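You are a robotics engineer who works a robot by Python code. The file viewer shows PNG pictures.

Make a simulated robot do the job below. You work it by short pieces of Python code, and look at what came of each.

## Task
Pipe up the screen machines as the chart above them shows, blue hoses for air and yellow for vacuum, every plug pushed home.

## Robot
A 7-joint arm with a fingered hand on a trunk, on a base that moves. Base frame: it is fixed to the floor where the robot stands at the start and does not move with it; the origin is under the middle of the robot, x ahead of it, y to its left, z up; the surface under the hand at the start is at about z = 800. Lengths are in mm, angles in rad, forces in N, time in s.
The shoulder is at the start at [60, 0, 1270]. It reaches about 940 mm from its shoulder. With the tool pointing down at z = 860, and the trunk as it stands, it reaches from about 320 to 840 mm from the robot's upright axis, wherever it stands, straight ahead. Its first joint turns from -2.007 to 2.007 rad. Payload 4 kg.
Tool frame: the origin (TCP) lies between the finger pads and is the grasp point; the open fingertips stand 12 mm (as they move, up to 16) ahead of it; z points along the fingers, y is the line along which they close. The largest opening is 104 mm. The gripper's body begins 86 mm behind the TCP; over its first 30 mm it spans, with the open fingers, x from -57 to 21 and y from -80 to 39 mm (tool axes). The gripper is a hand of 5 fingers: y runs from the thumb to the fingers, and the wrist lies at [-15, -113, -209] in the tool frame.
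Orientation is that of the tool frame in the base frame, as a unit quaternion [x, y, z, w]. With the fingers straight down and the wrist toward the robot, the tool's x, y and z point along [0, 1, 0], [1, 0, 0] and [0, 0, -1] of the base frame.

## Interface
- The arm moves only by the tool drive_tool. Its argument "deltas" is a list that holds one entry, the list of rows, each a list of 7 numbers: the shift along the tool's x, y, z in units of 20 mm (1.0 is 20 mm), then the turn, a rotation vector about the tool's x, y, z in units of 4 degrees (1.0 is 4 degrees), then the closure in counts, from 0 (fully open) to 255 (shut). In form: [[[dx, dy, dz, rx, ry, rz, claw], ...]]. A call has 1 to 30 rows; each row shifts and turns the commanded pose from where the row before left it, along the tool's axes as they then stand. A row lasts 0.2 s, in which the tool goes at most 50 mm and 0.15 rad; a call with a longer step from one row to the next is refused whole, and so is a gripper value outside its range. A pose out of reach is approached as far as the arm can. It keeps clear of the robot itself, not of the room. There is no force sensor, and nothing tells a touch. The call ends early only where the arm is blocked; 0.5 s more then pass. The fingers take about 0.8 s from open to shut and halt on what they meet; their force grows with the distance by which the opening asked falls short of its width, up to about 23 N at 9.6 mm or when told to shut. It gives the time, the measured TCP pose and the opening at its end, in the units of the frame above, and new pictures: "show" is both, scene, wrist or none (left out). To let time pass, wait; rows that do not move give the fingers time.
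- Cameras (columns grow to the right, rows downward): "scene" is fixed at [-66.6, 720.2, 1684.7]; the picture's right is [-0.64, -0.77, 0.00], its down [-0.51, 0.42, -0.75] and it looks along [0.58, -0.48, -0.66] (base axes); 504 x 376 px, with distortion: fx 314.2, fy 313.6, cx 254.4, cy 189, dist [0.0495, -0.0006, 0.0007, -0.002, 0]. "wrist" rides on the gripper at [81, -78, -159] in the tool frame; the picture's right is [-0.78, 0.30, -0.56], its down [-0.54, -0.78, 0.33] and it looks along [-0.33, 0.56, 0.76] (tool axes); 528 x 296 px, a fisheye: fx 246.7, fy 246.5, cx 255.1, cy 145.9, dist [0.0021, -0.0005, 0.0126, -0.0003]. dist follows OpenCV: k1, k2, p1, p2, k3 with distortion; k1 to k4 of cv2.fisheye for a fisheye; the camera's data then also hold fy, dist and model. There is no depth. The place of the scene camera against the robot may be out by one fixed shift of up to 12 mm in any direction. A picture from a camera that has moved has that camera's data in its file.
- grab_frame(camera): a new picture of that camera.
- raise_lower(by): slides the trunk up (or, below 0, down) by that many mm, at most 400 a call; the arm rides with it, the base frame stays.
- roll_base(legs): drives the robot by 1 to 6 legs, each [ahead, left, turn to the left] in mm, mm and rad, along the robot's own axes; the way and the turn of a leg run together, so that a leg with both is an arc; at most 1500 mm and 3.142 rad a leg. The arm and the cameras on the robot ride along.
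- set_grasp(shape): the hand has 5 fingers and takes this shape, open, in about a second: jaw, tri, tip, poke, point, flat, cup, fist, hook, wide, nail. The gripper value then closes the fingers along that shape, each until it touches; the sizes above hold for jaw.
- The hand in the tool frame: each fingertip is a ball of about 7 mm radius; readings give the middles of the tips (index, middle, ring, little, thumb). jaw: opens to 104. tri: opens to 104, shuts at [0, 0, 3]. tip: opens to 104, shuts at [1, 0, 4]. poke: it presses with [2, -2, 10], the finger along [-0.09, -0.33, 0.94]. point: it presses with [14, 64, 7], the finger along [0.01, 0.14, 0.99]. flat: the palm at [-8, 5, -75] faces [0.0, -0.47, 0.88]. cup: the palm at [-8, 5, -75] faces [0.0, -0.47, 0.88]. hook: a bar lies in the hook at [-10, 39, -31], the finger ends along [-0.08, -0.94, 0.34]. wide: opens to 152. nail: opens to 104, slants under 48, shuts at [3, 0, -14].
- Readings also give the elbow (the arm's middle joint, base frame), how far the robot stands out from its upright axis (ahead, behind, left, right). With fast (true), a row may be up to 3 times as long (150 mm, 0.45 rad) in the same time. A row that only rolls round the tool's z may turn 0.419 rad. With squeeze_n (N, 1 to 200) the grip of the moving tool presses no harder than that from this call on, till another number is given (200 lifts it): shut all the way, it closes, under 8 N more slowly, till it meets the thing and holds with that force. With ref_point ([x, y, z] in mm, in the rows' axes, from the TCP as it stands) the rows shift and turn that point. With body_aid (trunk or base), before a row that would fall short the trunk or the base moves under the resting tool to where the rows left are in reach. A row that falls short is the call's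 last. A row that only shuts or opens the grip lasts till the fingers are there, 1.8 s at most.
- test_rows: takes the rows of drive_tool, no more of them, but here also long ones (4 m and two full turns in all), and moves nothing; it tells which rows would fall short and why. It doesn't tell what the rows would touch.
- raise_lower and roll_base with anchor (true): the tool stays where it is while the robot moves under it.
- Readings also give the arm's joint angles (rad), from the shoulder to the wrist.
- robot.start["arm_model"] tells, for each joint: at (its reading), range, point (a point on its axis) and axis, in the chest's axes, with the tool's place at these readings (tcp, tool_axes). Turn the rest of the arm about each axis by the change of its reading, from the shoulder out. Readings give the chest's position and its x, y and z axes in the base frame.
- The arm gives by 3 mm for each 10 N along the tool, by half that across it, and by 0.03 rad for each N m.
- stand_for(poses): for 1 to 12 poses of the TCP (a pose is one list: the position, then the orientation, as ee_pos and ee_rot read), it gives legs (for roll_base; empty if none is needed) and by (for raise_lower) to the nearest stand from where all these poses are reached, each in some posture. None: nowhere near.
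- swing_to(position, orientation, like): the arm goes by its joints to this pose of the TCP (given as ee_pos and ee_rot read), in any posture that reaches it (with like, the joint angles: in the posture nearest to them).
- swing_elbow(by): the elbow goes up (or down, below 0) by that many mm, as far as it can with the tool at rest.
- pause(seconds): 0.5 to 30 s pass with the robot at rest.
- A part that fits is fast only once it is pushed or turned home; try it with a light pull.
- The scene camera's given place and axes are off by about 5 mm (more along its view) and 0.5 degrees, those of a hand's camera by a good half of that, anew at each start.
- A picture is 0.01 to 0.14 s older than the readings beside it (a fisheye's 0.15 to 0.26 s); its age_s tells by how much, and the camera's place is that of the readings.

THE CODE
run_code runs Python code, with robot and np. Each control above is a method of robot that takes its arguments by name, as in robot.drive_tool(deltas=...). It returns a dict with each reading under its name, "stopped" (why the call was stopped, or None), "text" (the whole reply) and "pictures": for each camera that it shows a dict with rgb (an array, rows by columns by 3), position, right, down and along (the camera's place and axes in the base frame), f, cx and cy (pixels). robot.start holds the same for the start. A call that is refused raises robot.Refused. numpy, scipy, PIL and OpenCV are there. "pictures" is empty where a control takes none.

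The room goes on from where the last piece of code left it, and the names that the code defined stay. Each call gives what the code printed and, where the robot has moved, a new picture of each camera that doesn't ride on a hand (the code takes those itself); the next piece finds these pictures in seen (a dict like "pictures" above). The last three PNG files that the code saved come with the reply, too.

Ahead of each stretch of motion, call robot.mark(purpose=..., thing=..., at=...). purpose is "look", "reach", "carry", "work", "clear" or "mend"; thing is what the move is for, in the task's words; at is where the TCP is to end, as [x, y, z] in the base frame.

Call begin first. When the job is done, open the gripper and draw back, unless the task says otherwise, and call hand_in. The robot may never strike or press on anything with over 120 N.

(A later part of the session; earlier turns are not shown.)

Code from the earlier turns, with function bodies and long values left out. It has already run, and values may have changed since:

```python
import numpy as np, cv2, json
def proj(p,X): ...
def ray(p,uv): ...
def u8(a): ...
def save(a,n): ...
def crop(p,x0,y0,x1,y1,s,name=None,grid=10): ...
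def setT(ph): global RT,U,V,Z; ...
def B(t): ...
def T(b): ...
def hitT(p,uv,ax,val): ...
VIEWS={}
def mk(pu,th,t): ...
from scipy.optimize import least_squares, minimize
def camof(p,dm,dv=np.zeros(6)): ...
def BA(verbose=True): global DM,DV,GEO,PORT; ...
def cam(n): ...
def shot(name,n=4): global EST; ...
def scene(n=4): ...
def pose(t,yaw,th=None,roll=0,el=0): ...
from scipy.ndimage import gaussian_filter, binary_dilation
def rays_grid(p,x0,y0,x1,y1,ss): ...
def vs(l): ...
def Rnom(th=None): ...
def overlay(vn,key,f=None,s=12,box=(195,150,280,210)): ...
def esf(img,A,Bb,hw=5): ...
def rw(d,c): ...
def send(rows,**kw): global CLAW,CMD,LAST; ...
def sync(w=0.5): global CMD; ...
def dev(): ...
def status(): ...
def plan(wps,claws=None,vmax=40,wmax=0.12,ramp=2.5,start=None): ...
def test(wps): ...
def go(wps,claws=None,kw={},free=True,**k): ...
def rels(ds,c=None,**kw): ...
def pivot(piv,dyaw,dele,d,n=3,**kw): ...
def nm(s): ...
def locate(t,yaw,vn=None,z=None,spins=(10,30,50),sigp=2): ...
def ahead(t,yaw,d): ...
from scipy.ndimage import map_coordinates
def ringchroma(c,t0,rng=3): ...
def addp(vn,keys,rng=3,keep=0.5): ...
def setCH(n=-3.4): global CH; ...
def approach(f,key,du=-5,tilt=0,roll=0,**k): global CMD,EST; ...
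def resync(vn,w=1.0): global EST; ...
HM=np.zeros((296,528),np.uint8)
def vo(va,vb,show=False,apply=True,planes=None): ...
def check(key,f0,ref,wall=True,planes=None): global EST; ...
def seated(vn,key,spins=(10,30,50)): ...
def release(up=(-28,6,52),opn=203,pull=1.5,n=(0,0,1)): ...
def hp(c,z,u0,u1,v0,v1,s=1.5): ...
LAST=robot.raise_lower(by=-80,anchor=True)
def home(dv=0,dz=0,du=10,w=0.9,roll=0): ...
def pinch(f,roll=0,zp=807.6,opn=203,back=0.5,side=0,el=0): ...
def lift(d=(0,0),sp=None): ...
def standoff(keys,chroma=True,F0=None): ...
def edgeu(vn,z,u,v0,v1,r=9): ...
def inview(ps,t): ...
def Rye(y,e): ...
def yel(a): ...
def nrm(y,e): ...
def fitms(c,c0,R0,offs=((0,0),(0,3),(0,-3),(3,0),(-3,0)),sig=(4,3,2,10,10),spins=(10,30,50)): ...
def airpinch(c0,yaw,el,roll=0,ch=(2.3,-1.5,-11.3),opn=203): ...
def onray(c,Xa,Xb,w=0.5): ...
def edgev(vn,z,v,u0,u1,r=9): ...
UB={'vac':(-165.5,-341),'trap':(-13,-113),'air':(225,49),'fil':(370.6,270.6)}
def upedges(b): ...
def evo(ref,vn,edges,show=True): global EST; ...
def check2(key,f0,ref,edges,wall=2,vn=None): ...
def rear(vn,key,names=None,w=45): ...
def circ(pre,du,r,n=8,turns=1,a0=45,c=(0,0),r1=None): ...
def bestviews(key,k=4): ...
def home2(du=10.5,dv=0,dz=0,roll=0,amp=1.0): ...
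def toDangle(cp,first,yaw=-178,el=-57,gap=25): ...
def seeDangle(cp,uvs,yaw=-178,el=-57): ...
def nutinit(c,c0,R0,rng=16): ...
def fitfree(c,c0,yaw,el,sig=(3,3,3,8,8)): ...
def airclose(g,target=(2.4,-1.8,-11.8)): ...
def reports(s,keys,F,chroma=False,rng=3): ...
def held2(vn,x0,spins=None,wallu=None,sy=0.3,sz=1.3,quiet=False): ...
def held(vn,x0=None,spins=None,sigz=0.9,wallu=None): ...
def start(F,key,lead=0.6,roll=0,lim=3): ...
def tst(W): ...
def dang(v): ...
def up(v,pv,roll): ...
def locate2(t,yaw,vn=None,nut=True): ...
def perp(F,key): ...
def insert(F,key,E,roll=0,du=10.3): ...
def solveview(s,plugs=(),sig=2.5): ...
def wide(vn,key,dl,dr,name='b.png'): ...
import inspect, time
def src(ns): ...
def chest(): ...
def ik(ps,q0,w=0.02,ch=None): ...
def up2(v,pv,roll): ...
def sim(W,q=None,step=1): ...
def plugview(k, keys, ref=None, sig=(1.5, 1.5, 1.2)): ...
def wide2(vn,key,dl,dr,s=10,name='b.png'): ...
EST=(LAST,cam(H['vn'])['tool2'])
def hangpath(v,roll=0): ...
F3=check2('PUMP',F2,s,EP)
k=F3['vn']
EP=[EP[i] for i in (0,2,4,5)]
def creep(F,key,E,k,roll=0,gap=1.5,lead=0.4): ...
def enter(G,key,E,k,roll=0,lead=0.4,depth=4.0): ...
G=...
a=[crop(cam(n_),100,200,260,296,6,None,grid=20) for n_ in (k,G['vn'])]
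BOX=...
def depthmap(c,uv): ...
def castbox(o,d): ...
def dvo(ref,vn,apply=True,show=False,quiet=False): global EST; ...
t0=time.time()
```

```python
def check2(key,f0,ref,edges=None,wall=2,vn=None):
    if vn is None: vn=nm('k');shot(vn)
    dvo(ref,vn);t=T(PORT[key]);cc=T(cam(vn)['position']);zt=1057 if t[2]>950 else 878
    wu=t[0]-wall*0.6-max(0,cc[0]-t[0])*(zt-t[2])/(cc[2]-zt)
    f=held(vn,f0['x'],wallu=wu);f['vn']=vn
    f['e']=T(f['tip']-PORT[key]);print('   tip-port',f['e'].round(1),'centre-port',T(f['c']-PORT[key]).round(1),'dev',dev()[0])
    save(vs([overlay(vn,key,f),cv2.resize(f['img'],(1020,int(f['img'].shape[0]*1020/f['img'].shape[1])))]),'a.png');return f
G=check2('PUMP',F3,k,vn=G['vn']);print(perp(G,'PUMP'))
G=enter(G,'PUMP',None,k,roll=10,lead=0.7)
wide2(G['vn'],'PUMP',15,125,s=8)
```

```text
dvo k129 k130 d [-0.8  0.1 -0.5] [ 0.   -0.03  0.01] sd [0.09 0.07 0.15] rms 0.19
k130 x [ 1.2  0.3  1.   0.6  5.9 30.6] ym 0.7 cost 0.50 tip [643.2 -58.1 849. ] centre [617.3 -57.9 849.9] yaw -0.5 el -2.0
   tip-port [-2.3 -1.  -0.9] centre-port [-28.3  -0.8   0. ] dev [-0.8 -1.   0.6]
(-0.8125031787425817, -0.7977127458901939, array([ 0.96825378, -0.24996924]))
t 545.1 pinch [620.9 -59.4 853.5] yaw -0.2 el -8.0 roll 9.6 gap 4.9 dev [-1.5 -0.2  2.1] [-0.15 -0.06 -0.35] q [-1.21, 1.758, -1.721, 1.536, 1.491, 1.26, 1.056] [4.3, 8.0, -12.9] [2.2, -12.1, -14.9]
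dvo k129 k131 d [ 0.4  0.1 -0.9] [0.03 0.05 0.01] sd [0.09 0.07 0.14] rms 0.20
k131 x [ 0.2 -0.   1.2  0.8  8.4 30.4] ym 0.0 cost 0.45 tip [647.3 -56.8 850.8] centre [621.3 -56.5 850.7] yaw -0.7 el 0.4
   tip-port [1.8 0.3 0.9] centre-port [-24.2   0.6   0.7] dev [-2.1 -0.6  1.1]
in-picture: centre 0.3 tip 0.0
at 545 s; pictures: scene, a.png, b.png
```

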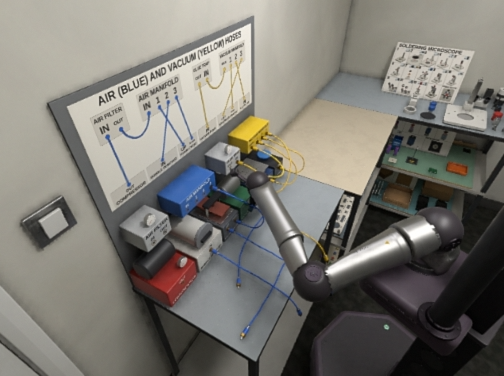

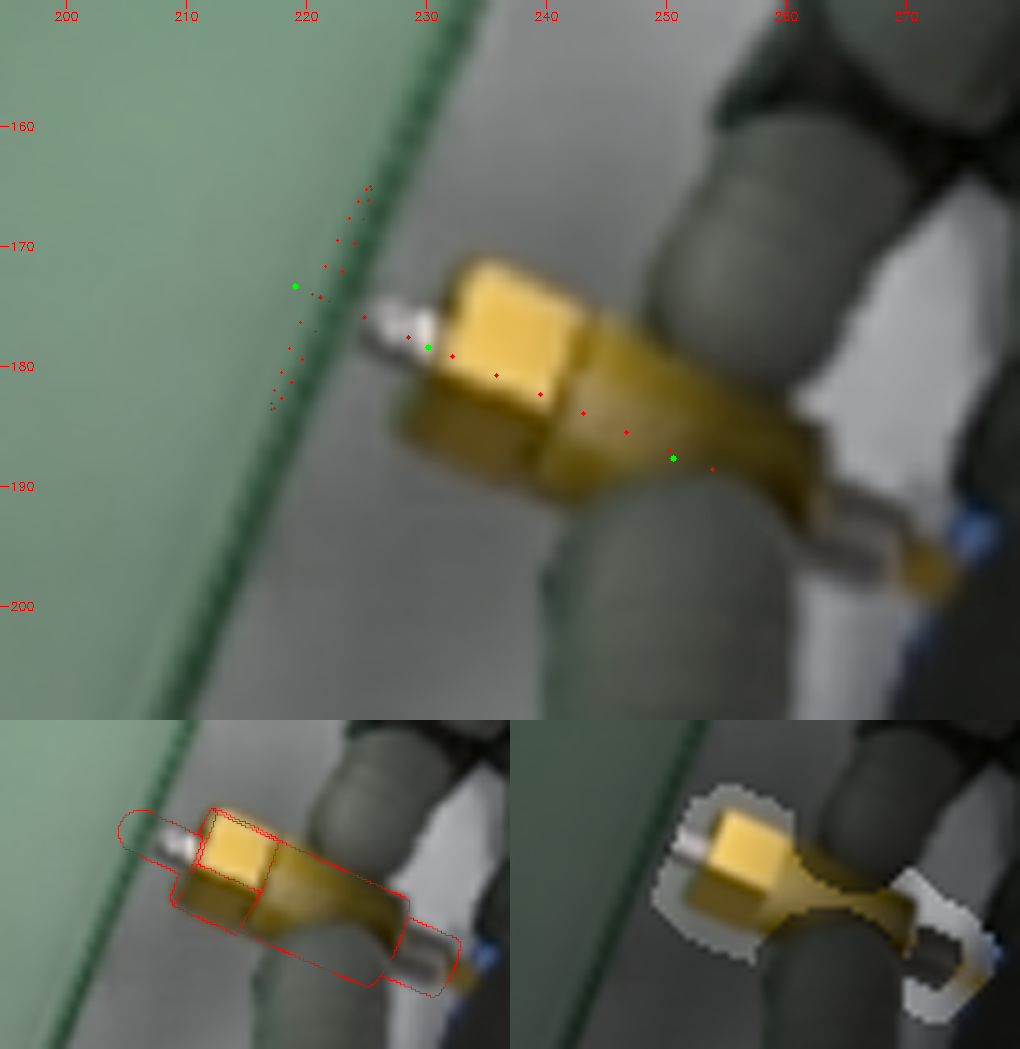

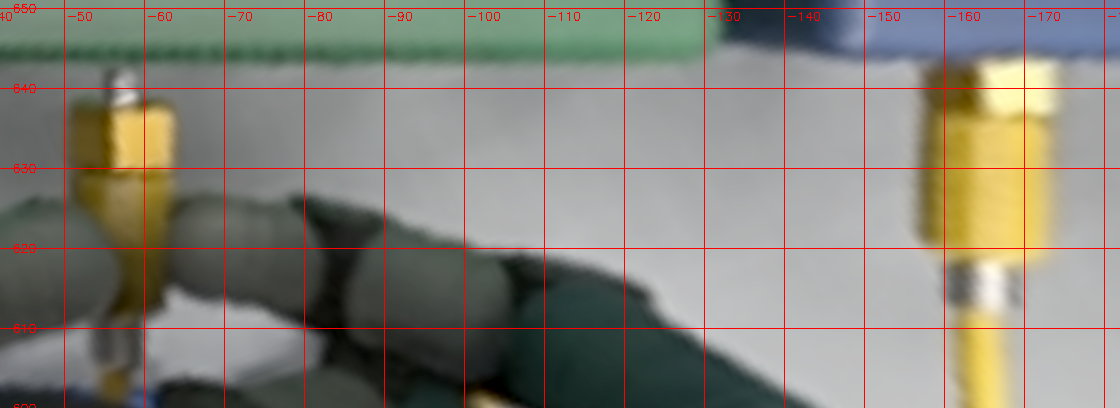

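```python
home2(10.2,0.0,-0.5,roll=10)
H=check2('PUMP',G,k);wide2(H['vn'],'PUMP',15,125,s=8)
```

```text
t 547.4 pinch [628.9 -60.1 852.8] yaw -0.0 el -8.0 roll 9.4 gap 4.4 dev [-3.8 -2.1  1.7] [-0.29 -0.05 -0.14] q [-1.187, 1.756, -1.73, 1.499, 1.489, 1.265, 1.068] [4.3, 8.0, -12.9] [1.0, -11.4, -16.6]
dvo k129 k132 d [ 0.5 -0.1 -0.7] [0.09 0.07 0.09] sd [0.1  0.08 0.14] rms 0.27
k132 x [-1.7 -0.4  1.4  0.5  3.2 27.7] ym -0.3 cost 0.50 tip [653.6 -57.3 848.2] centre [627.7 -57.4 850.4] yaw 0.1 el -4.9
   tip-port [ 8.1 -0.3 -1.7] centre-port [-17.8  -0.4   0.5] dev [-4.  -2.3  0.8]
at 547 s; pictures: scene, a.png, b.png
```

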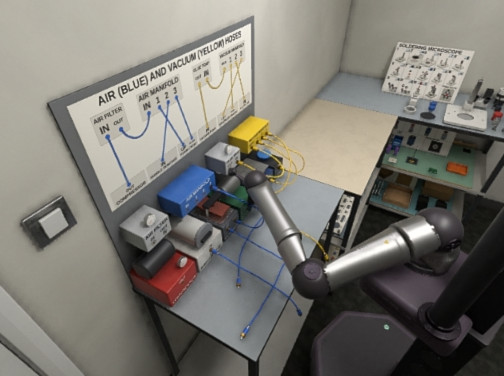

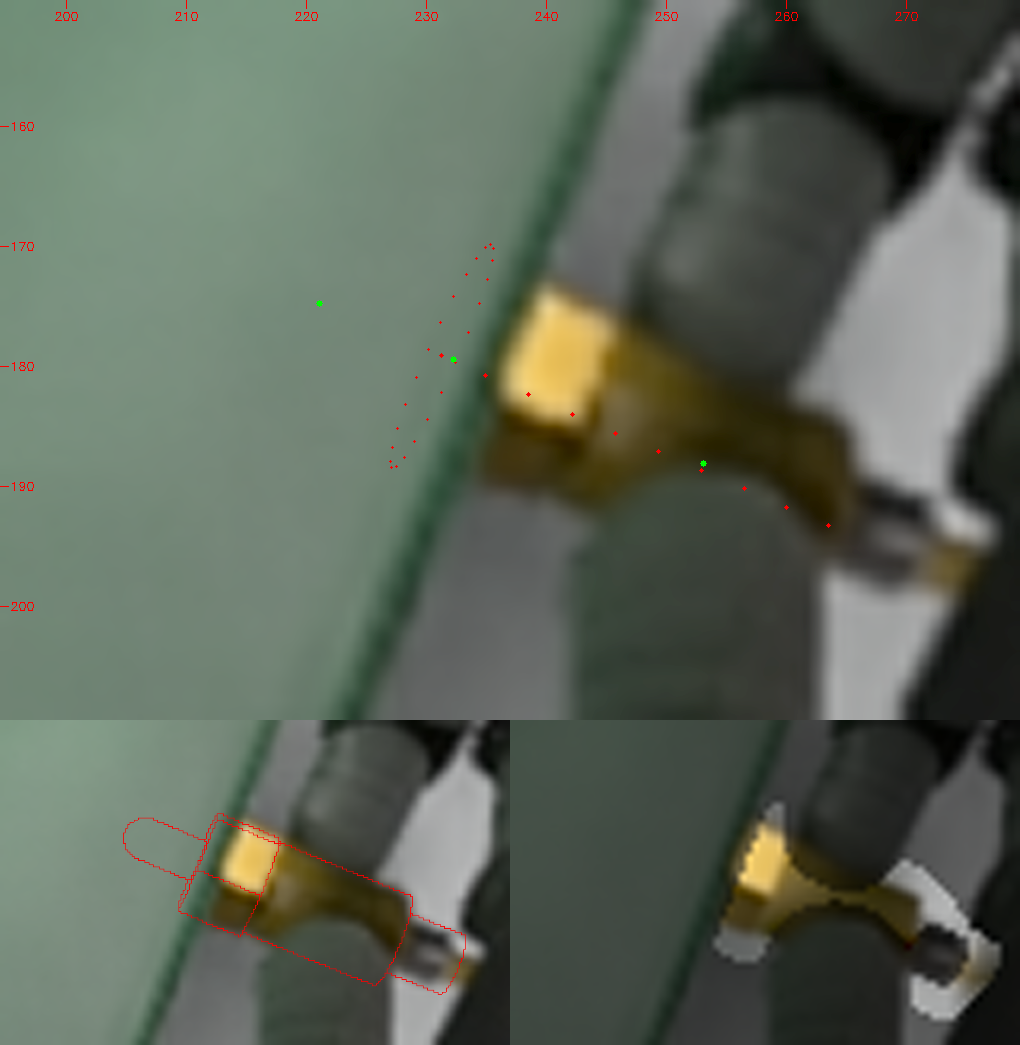

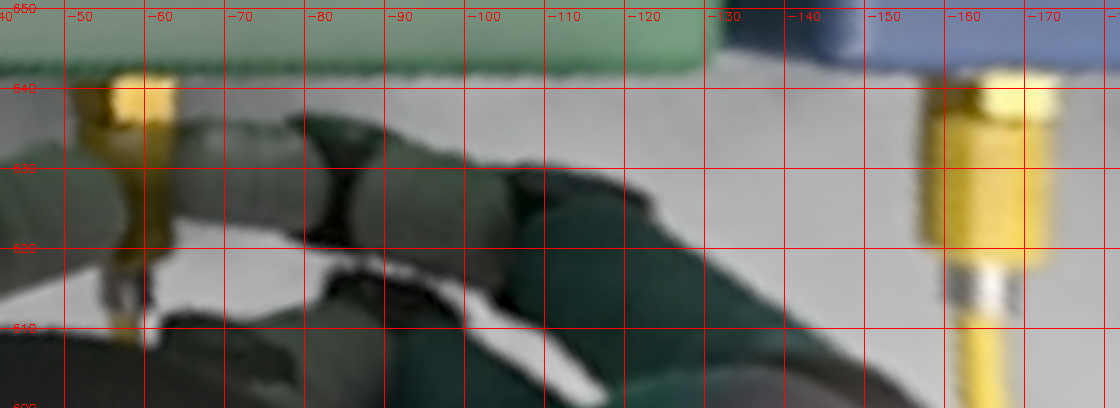

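```python
mk('clear','yellow hose plug in VACUUM PUMP IN',[596,-58,896])
release(up=(-32,0,43),opn=204,pull=2.0,n=(0,-0.17,0.98))
vn=nm('r');shot(vn);[seated(vn,k_) for k_ in ('PUMP','LEFT','DOWN')];wide2(vn,'PUMP',110,125,s=6)
p=scene(8);save(np.hstack([crop(cam(vn),0,0,528,296,2,None,grid=20),crop(p,280,210,354,284,8,None,grid=10)]),'a.png');print(T(LAST['elbow']))
```

```text
t 548.5 pinch [627.2 -58.9 851.2] yaw 0.4 el -8.0 roll 9.5 gap 4.6 dev [ 0.5 -0.2 -0.1] [-0.19  0.    0.24] q [-1.196, 1.754, -1.726, 1.513, 1.491, 1.262, 1.056] [4.3, 8.0, -12.9] [2.4, -11.8, -15.2]
t 550.4 pinch [594.6 -58.1 894. ] yaw 0.4 el -8.3 roll 9.5 gap 21.4 dev [-1.1  0.6 -0.3] [-0.26  0.25  0.25] q [-1.257, 1.703, -1.778, 1.641, 1.452, 1.316, 0.97] [2.9, 17.8, -13.6] [3.4, -19.1, -14.8]
r133 PUMP centre-port [-18.1   1.6  -0.1] [-1.1  1.6 -0.1 -2.4 -0.4 39. ] cost 0.33
r133 LEFT centre-port [-18.5   1.4   0. ] [-1.5  1.4  0.  -1.4  0.2 20.1] cost 0.49
r133 DOWN centre-port [-18.    1.2   0.1] [-1.   1.2  0.1 -0.5 -0.7 34.9] cost 0.43
[ 273.50144529  250.29104943 1024.1       ]
at 550 s; pictures: scene, b.png, a.png
```

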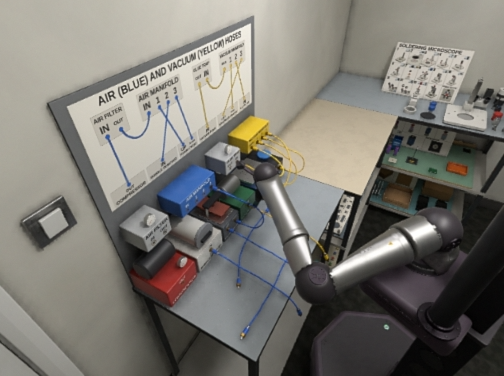

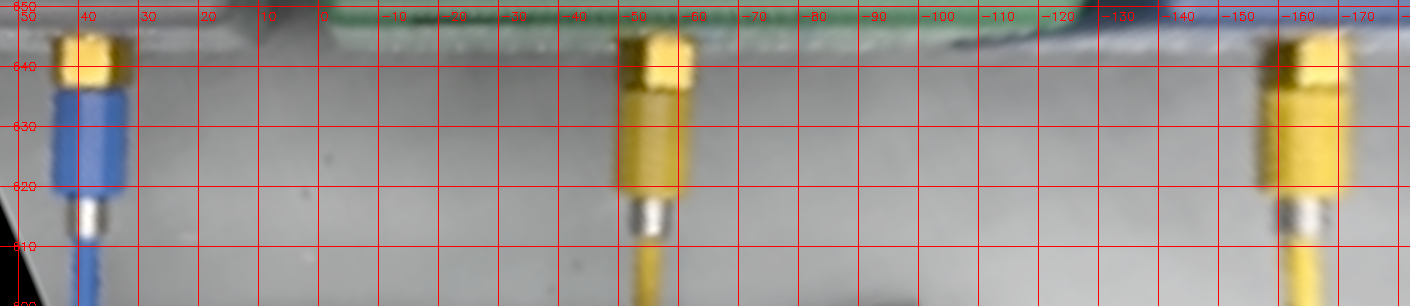

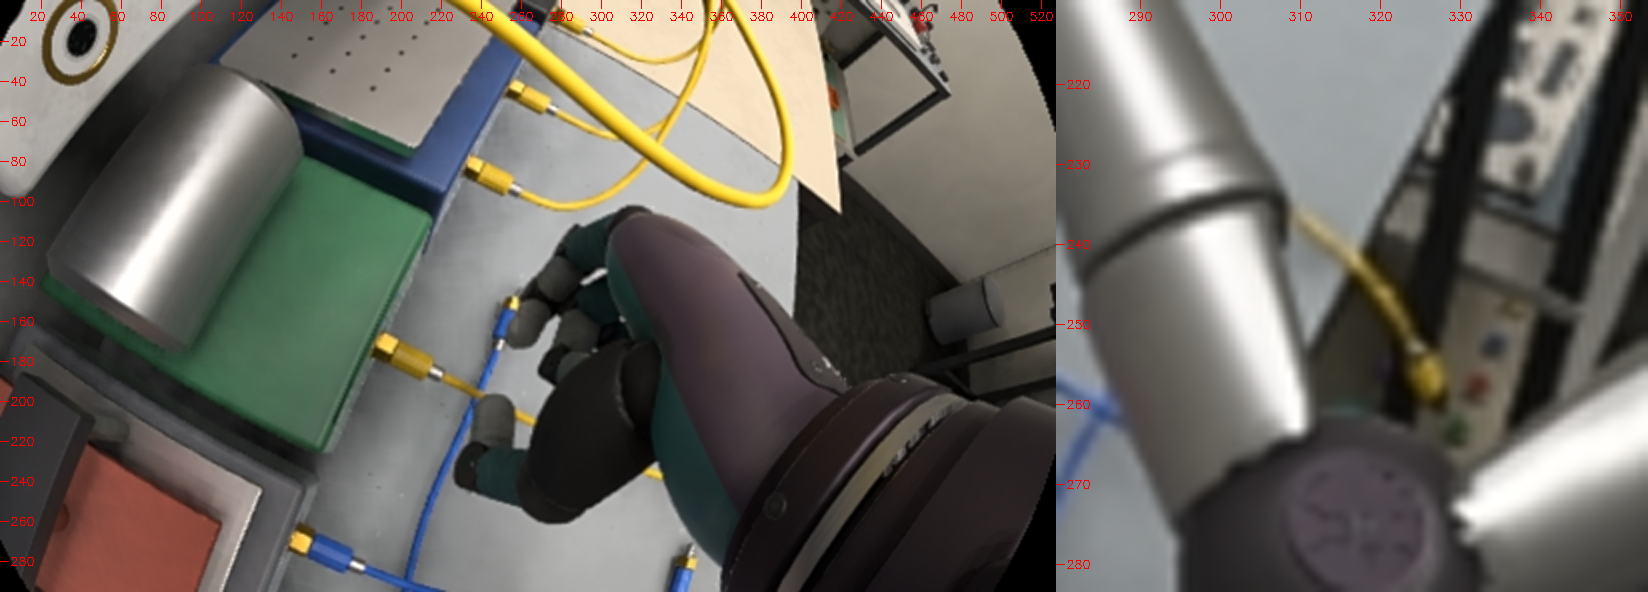

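```python
ec=hitT(p,(317.2,243),2,803);cp=hitT(p,(325.8,256.1),1,ec[1]);print(ec.round(1),cp.round(1))
cp=cp+[-1,-8,1];v=cp[1]
first=[pose([510,v+8,902],-22,el=-8,roll=4)]
Wd=first+dang(v)[2:];print(tst(Wd),tst(Wd+up2(v,-41,-20)));sim(Wd+up2(v,-41,-20),step=3)
```

```text
[353.2 -43.3 803. ] [314.1 -43.3 752.8]
ok ok
[585. -56. 895.] -2 [-1.28  1.71 -1.78  1.65  1.42  1.33  1.01] 0.0 elbow [ 268.  254. 1021.]
[491. -43. 902.] -31 [-1.44  1.74 -1.78  1.76  1.13  1.52  1.5 ] 0.0 elbow [ 220.  284. 1012.]
[443. -41. 897.] -65 [-1.36  1.75 -1.78  1.67  1.04  1.86  1.96] 0.0 elbow [ 244.  268. 1007.]
[400. -42. 883.] -98 [-1.25  1.63 -1.63  1.7   1.06  2.01  2.39] 0.0 elbow [ 279.  250. 1050.]
[360. -44. 857.] -130 [-1.12  1.5  -1.47  1.88  1.22  2.01  2.7 ] 0.0 elbow [ 311.  219. 1094.]
[319. -49. 826.] -158 [-0.95  1.47 -1.34  2.21  1.56  2.01  2.62] 0.0 elbow [ 347.  172. 1105.]
[317. -51. 752.] -178 [-0.75  1.59 -0.95  2.35  2.13  2.01  2.39] 0.0 elbow [ 380.  112. 1062.]
[345. -53. 856.] -156 [-0.8   0.94 -1.05  2.08  1.17  1.53  2.92] 0.0 elbow [ 313.   98. 1276.]
[394. -64. 931.] -127 [-0.97  1.01 -1.19  1.69  0.77  1.79  3.  ] 0.0 elbow [ 300.  149. 1256.]
[449. -73. 986.] -95 [-1.07  1.   -1.18  1.46  0.43  1.79  2.79] 0.0 elbow [ 281.  171. 1259.]
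[ 495.  -66. 1020.] -63 [-1.2   0.98 -1.18  1.42  0.15  1.62  2.47] 0.0 elbow [ 250.  196. 1265.]
[ 543.  -55. 1028.] -30 [-1.34  0.96 -1.18  1.5  -0.07  1.27  2.19] 0.0 elbow [ 217.  219. 1269.]
[ 645.  -44. 1018.] -2 [-1.27  1.08 -1.17  1.38 -0.1   0.96  1.84] 0.0 elbow [ 246.  223. 1236.]
[ 692.  -44. 1017.] -4 [-1.11  1.18 -1.16  1.08  0.01  1.15  1.73] 0.0 elbow [ 294.  200. 1203.]
at 550 s; pictures: scene
```

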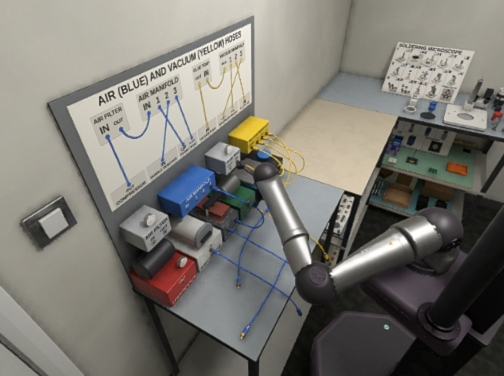

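```python
mk('reach','loose end of the yellow hose from VACUUM PUMP',cp)
toDangle(cp,first,el=-59)
print(T(LAST['elbow']))
vn=nm('h');c=shot(vn);a=crop(c,130,110,350,270,5,None,grid=20)
for d in (-17,0,17): cv2.circle(a,tuple(int(i) for i in (proj(c,B(cp)+Rye(-178,-57)[:,0]*d)-[130,110]+.5)*5),3,(255,0,0),-1)
save(a,'b.png')
f2=fitfree(c,B(cp),-178,-60)
```

```text
t 556.4 pinch [292.4 -52.8 764.8] yaw -178.8 el -59.2 roll -0.2 gap 21.4 dev [ 0.7 -0.8 -1.8] [ 0.23 -0.24 -0.41] q [-0.386, 1.274, -0.726, 2.429, 1.871, 1.677, 2.053] [2.9, 17.8, -13.6] [3.4, -19.1, -14.8]
[ 389.5887    -15.069666 1173.5     ]
init 0.33 [-3  0] fit [314.2 -51.5 749.7] [175.7 -59.8] cost 0.10 [0.2 0.3 0.7 1.1 2.5 3.9]
at 556 s; pictures: scene, b.png, a.png
```

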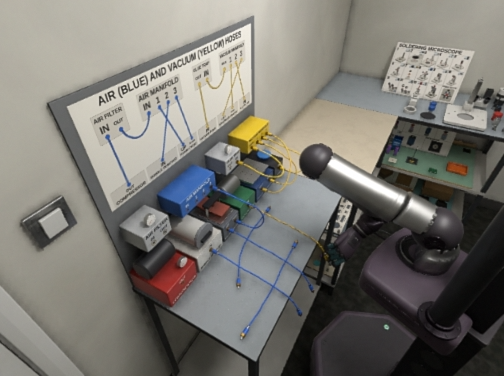

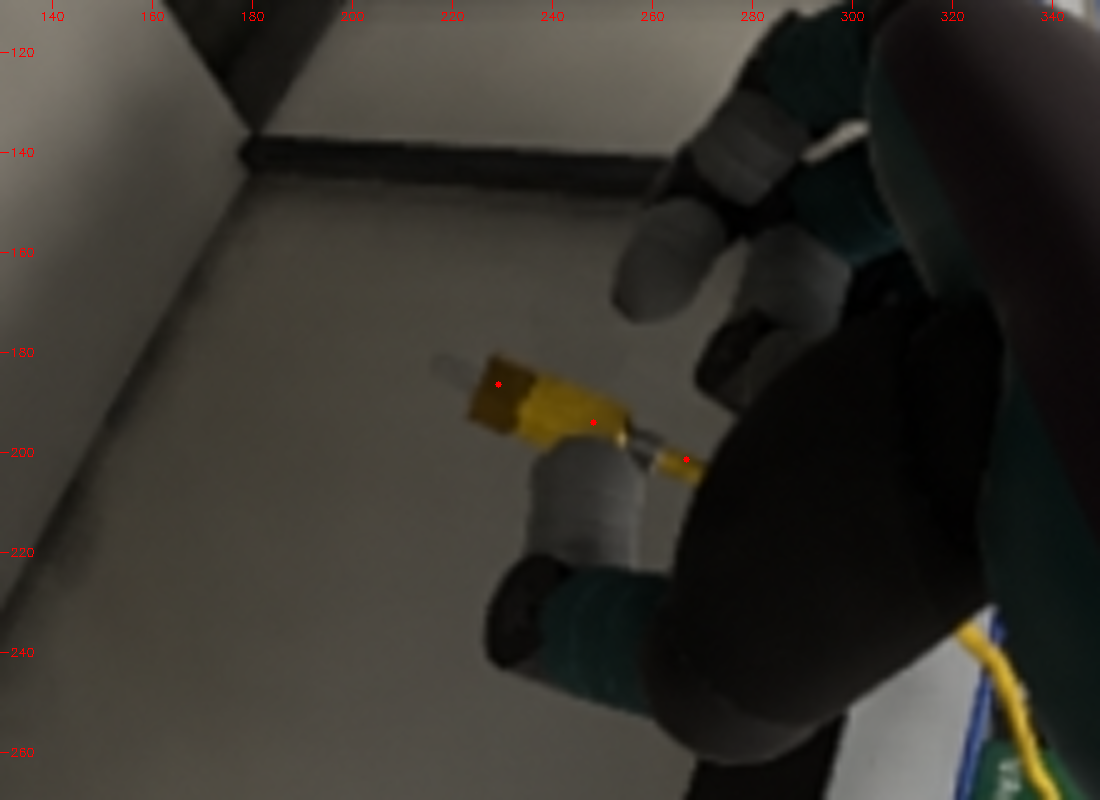

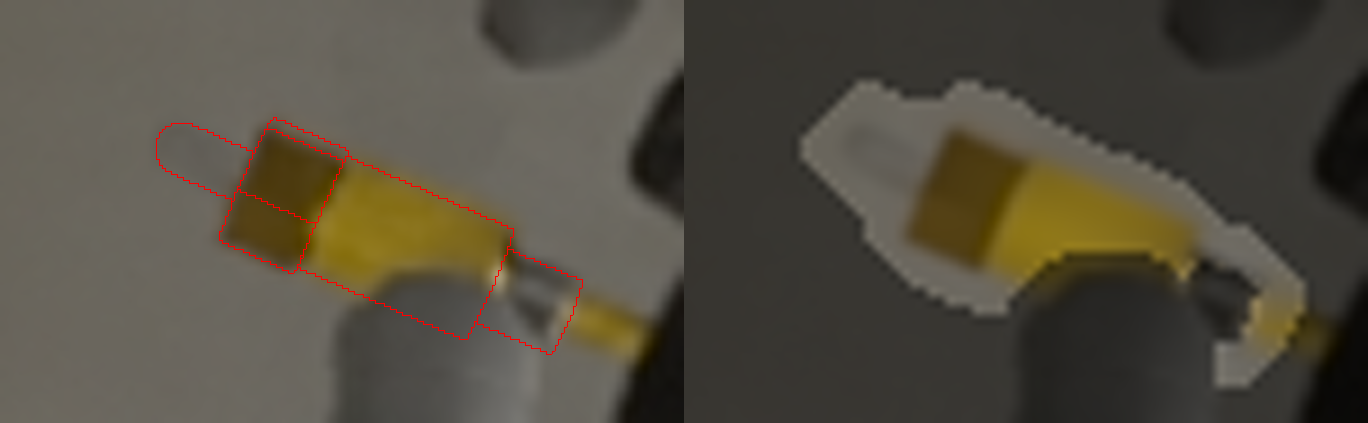

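```python
airpinch(f2['c'],-183,-60,ch=(2.3,-1.5,-10.8))
vn=nm('h');c=shot(vn);g=fitfree(c,f2['c'],-183,-60)
tp,tR=c['tool2'];print(tR.T@(g['c']-tp))
```

```text
t 557.8 pinch [312.  -48.1 753.2] yaw 177.8 el -59.9 roll 0.2 gap 21.4 dev [-0.2  1.3  1.1] [-0.21  0.07  0.45] q [-0.384, 1.276, -0.642, 2.412, 2.0, 1.637, 2.089] [2.9, 17.8, -13.6] [3.4, -19.1, -14.8]
init 0.33 [3 1] fit [314.2 -51.2 751.6] [179.4 -59.1] cost 0.14 [0.1 0.3 0.7 0.7 1.1 2.3]
[  1.58360143  -1.7320564  -11.08835661]
at 558 s; pictures: scene, a.png
```

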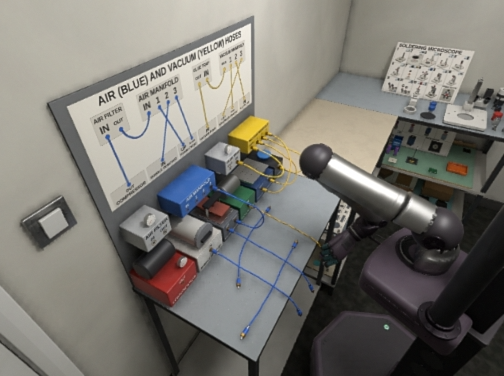

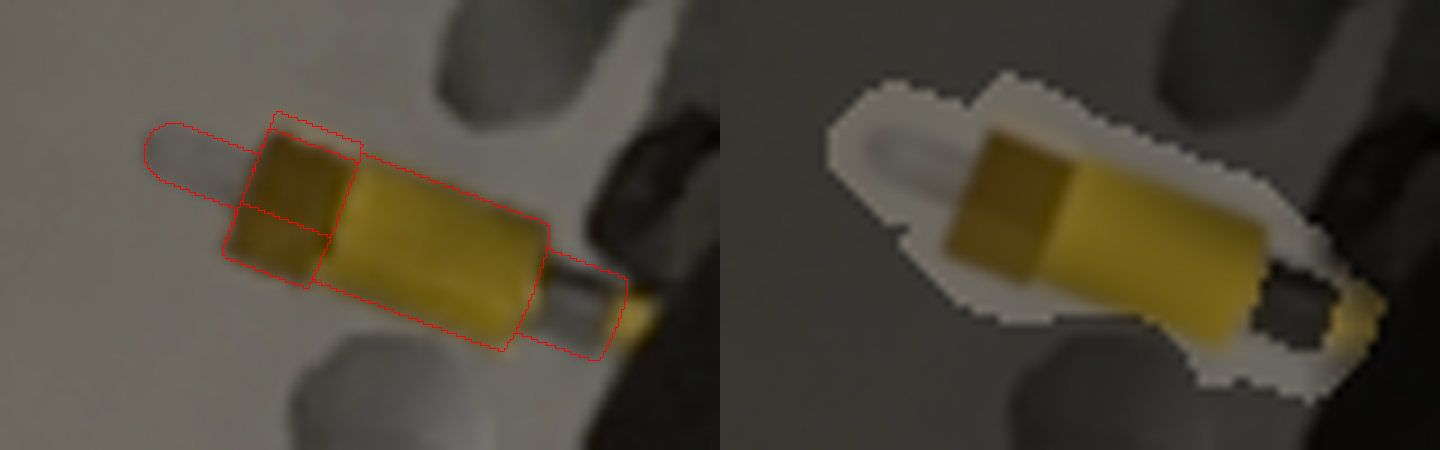

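```python
F=airclose(g,target=(2.3,-1.8,-12.0))
assert F['cost']<0.6 and abs(F['x'][2])<2.5
sync(1.0);mk('carry','yellow hose plug to GLUE TRAP OUT',[689,-41,1013])
W=up2(-50,-41,-20)[:5]+[pose([585,-44,1026],-10,roll=-18,el=-2),pose([630,-43,1018],-1,el=-4,roll=-20)];print(tst(W))
go(W,[255]*len(W),kw=dict(squeeze_n=20),vmax=30,wmax=0.12,ramp=3)
s,F2=standoff(['TOUT'],chroma=False,F0=F)
```

```text
shift [ 1.1  0.  -0.3]
t 559.2 pinch [312.  -49.8 751.6] yaw 177.5 el -60.2 roll 0.1 gap 16.0 dev [-1.3 -0.4 -0.3] [-0.11 -0.17  0.36] q [-0.384, 1.272, -0.642, 2.41, 1.998, 1.634, 2.093] [2.9, 14.7, -14.5] [1.8, -15.3, -14.7]
t 560.5 pinch [312.  -49.9 751.6] yaw 177.7 el -60.0 roll 0.1 gap 6.7 dev [-1.3 -0.4 -0.2] [-0.1   0.05  0.48] q [-0.384, 1.272, -0.642, 2.41, 1.998, 1.634, 2.093] [2.8, 9.7, -14.7] [3.5, -11.9, -14.9]
c136 x [ 0.6 -0.9 -0.1  2.   1.9 21. ] ym -0.9 cost 0.14 tip [300.2 -52.4 727.1] centre [314.  -52.1 749.1] yaw -178.8 el -58.0
ok
t 568.3 pinch [ 631.3  -44.3 1016.6] yaw -1.1 el -4.0 roll -19.8 gap 5.9 dev [ 1.3 -1.3 -1.4] [ 0.15 -0.04 -0.13] q [-1.293, 0.995, -1.105, 1.459, -0.222, 0.922, 1.922] [4.4, 9.6, -14.3] [3.5, -11.9, -14.9]
s137 TOUT 0.24 [-0.6  0. ]
[-0.3 -0.1  0. ] [('TOUT', [-0.1, -0.0])] [ 645.6  849.7  706.1 1014.2]
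s137 x [ 0.9 -0.5  0.6 -1.3  3.3 17.6] ym -0.8 cost 0.90 tip [ 658.4  -42.8 1013.5] centre [ 632.4  -42.3 1013.7] yaw -1.1 el -0.4
at 568 s; pictures: scene, b.png, a.png
```

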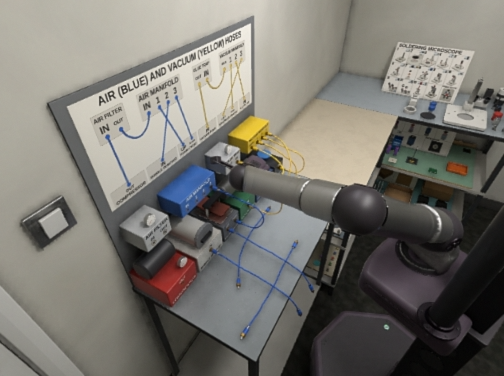

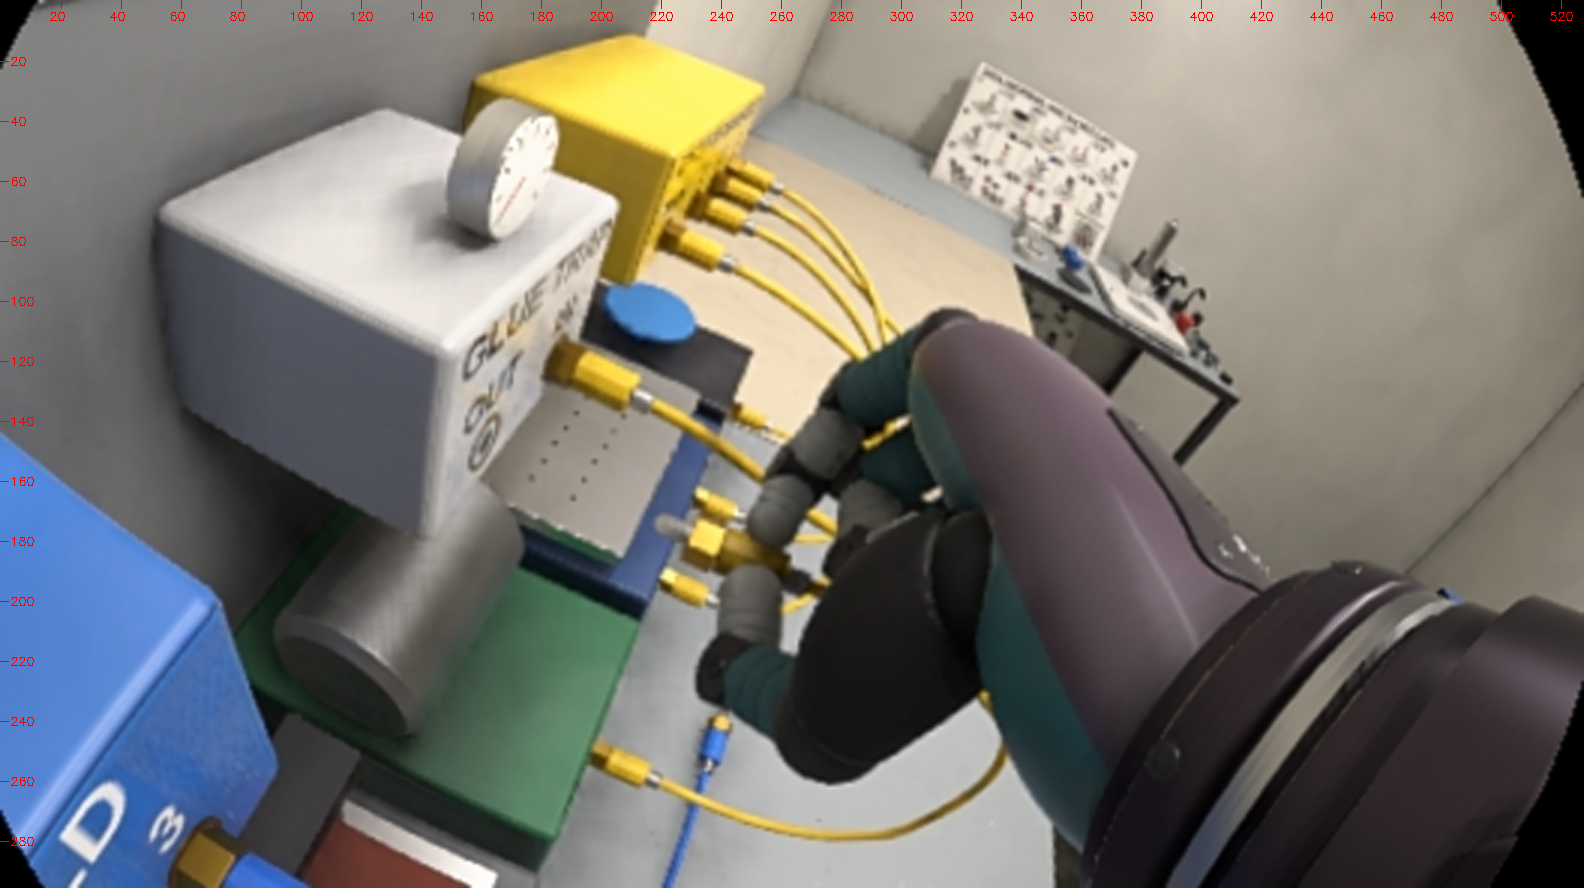

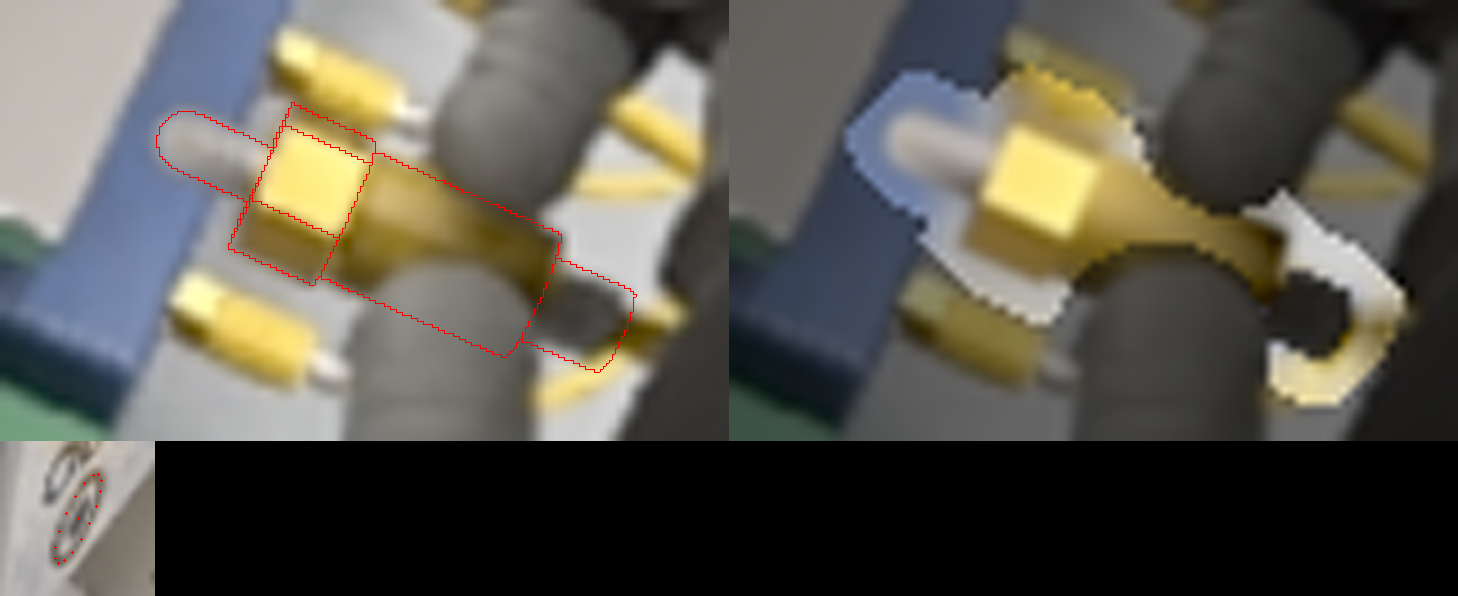

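```python
solveview(s,['TIN','PUMP','MAIN']);F2=held(s,np.r_[0.9,-.6,0.3,0,5,19]);resync(s)
approach(F2,'TOUT',du=-6,tilt=0,roll=-20)
F3=check2('TOUT',F2,s);print(perp(F3,'TOUT'));k=F3['vn'];d=plugview(k,['TIN','PUMP'],s)
crop(cam(k),0,0,528,296,3,'b.png',grid=20);None
```

```text
s137 TIN centre-port [-17.2   0.9   0.1] [-0.2  0.9  0.1 -1.5  0.2 35.8] cost 0.59
s137 PUMP centre-port [-16.5   1.1  -0. ] [ 0.5  1.1 -0.  -2.3  0.2 40.3] cost 0.37
s137 MAIN centre-port [-16.6   1.4  -0. ] [ 0.4  1.4 -0.  -1.3  0.9 70.4] cost 0.40
view shift [-0.4 -0.1  0.4] [-0.05  0.03 -0.  ] res [-0.5  0.6 -0.4 -0.5  0.9 -0.8  0.8  0.1] sd [0.4 0.5 0.6]
s137 x [ 0.9 -0.3  0.6 -2.1  3.  18.6] ym -0.8 cost 0.89 tip [ 658.2  -43.  1013.7] centre [ 632.2  -42.1 1013.9] yaw -2.0 el -0.5
t 569.7 pinch [ 672.8  -42.2 1018.6] yaw 0.8 el -3.7 roll -19.7 gap 5.9 dev [0.4 0.8 0.7] [ 0.15  0.25 -0.18] q [-1.196, 1.042, -1.065, 1.311, -0.201, 0.942, 1.883] [4.4, 9.6, -14.3] [3.5, -11.9, -14.9]
dvo s137 k138 d [-1.6  0.2 -1. ] [-0.07  0.06  0.14] sd [0.2  0.16 0.27] rms 0.38
k138 x [ 0.9 -0.8  0.1 -1.   3.2 18.1] ym -0.8 cost 0.56 tip [ 698.2  -41.2 1014.1] centre [ 672.2  -41.6 1014.3] yaw 1.0 el -0.4
   tip-port [-7.9  0.3 -0.2] centre-port [-33.9  -0.2   0. ] dev [-2.   0.2  0. ]
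(-0.14074353729955835, 0.302295247788924, array([ 0.71336429, -0.7007934 ]))
k138 TIN centre-port [-18.3   0.3   0.1] [-1.3  0.3  0.1 -0.9  0.2 32.2] cost 0.59
s137 TIN centre-port [-17.4   0.3   0.1] [-0.4  0.3  0.1 -0.6  0.8 34.8] cost 0.60
k138 PUMP centre-port [-17.9   0.5   0. ] [-0.9  0.5  0.  -1.8  0.2 29.5] cost 0.45
s137 PUMP centre-port [-17.    0.7  -0.1] [-0.   0.7 -0.1 -2.6  0.  40.2] cost 0.34
shift [0.9 0.2 0.1] res [-0.1 -0.1 -0.1  0.1] sd [0.2 0.6 0.6]
at 570 s; pictures: scene, a.png, b.png
```

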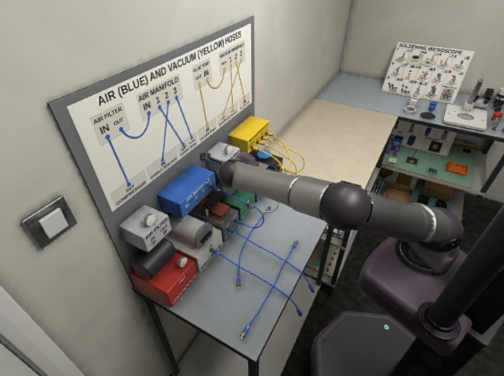

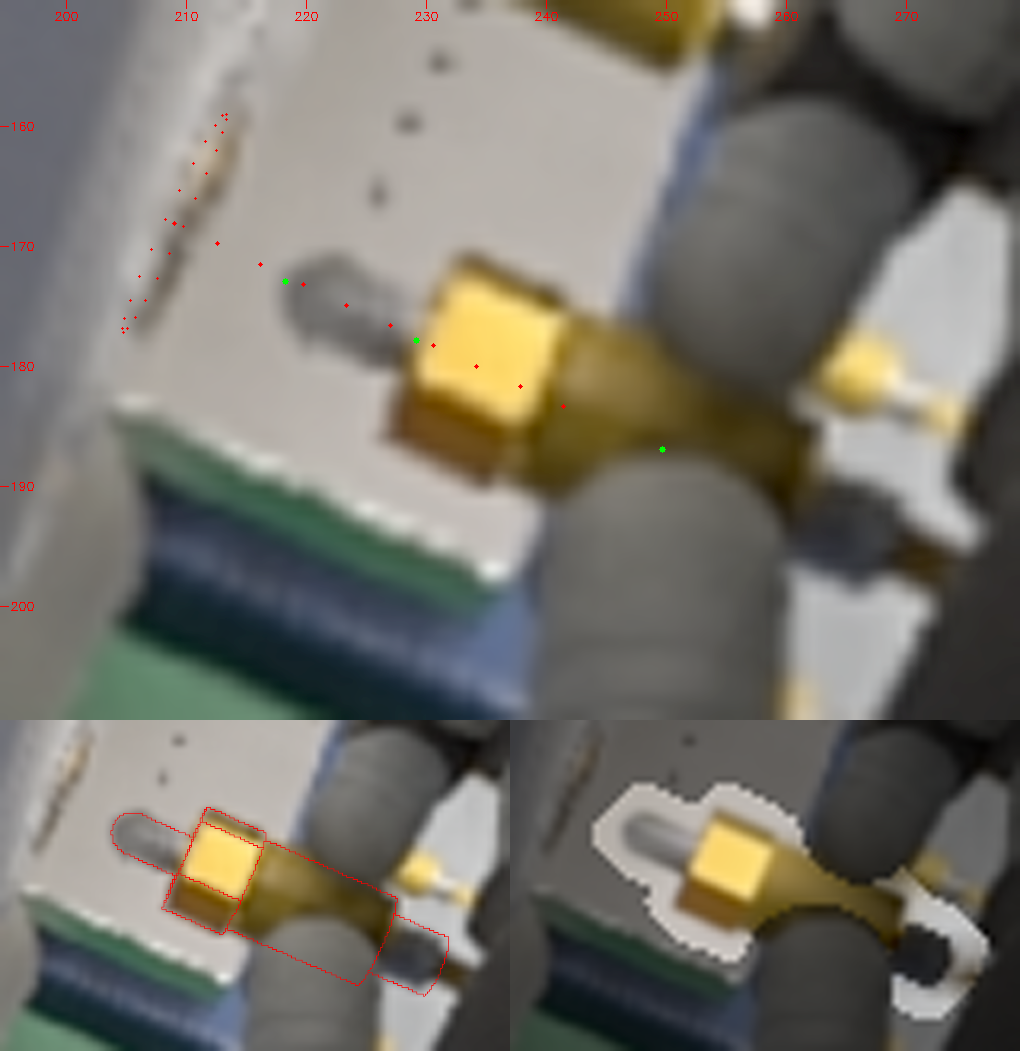

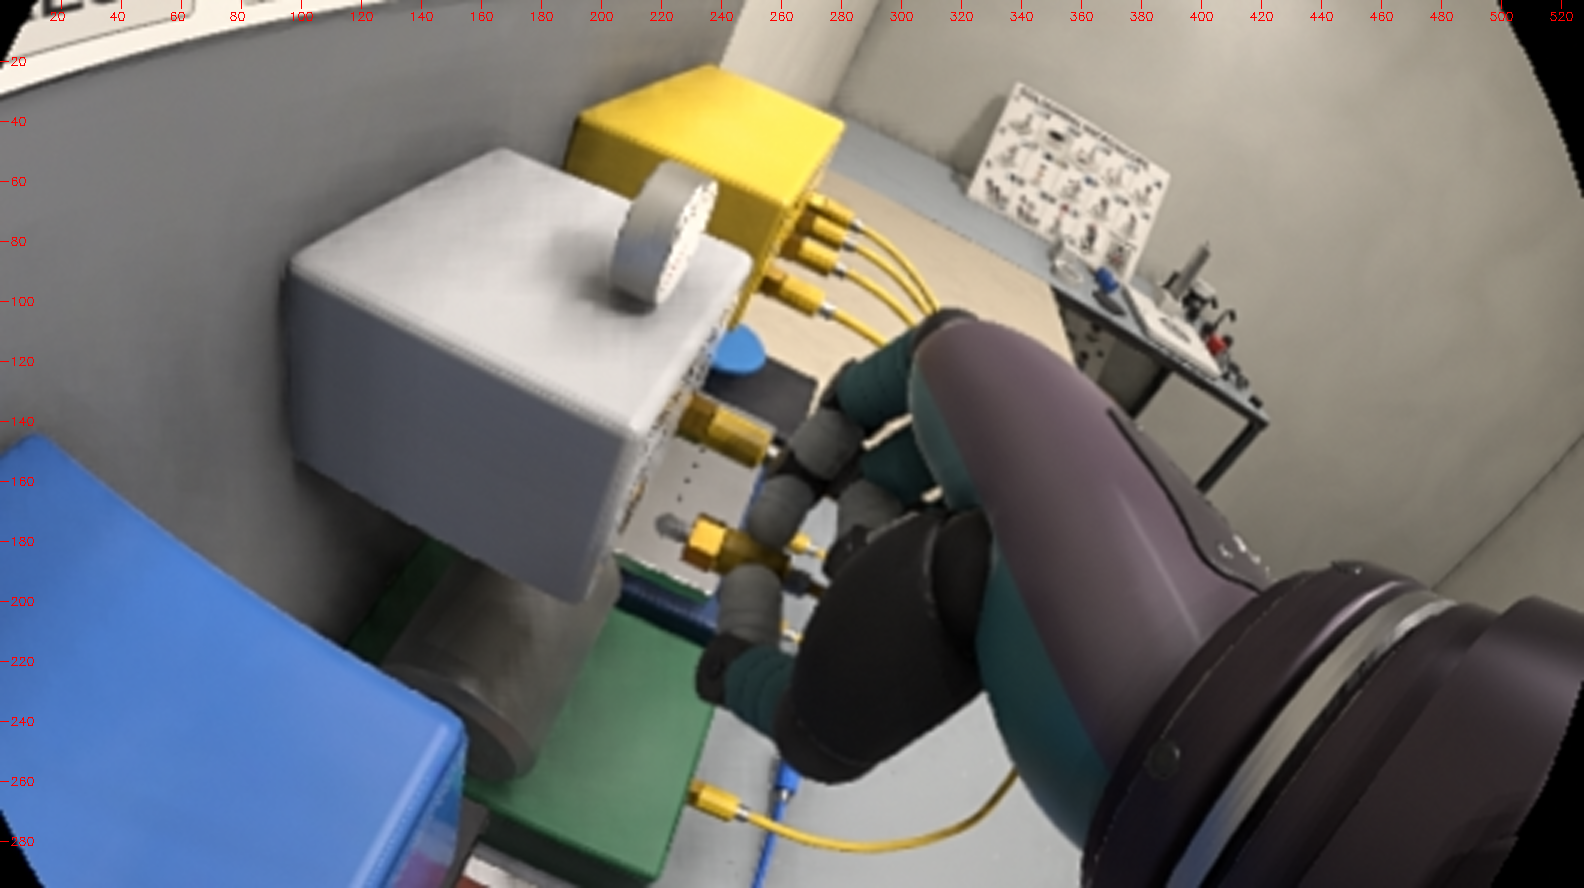

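```python
DV[k][:3]+=B([d[0],0,0]);EST=(LAST,cam(k)['tool2']);F3['e'][0]+=d[0];F3['c']=F3['c']+U*d[0]
mk('work','yellow hose plug into GLUE TRAP OUT',[689,-41,1013])
G=creep(F3,'TOUT',None,k,roll=-20,gap=2.0)
if abs(perp(G,'TOUT')[1])<1.5 and np.abs(G['e'][1:]).max()<2.2:
    G=enter(G,'TOUT',None,k,roll=-20,lead=0.5)
wide2(G['vn'],'TOUT',15,70,s=10)
```

```text
t 570.5 pinch [ 678.2  -42.1 1018. ] yaw 0.8 el -3.7 roll -19.7 gap 5.9 dev [ 0.7  0.7 -0.2] [ 0.1   0.17 -0.12] q [-1.182, 1.049, -1.059, 1.286, -0.197, 0.951, 1.88] [4.4, 9.6, -14.3] [3.5, -11.9, -14.9]
dvo k138 k139 d [-0.2 -1.1  0.2] [-0.04 -0.07  0.08] sd [0.11 0.09 0.1 ] rms 0.16
k139 x [ 0.9 -1.   0.2 -0.4  2.9 17.9] ym -0.8 cost 0.55 tip [ 703.9  -41.8 1014.2] centre [ 677.9  -42.5 1014.6] yaw 1.5 el -0.9
   tip-port [-2.1 -0.4 -0. ] centre-port [-28.1  -1.1   0.4] dev [-1.2 -0.5  0.2]
in-picture: centre -1.0 tip -0.2
t 571.9 pinch [ 682.4  -42.2 1018.6] yaw 0.5 el -3.6 roll -19.8 gap 4.7 dev [-1.2  0.   0.7] [ 0.01  0.03 -0.35] q [-1.166, 1.059, -1.052, 1.262, -0.194, 0.962, 1.878] [4.4, 9.6, -14.3] [1.8, -11.0, -14.7]
dvo k138 k140 d [ 0.9 -0.3  0.6] [0.01 0.03 0.13] sd [0.12 0.1  0.1 ] rms 0.19
k140 x [-0.6 -0.7  0.8 -1.4  3.9 17.6] ym -1.3 cost 0.61 tip [ 708.3  -41.1 1015. ] centre [ 682.3  -41.5 1014.8] yaw 0.8 el 0.5
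   tip-port [2.2 0.3 0.8] centre-port [-23.8  -0.1   0.5] dev [-1.6 -0.5  0.1]
in-picture: centre -0.4 tip -0.3
at 572 s; pictures: scene, a.png, b.png
```

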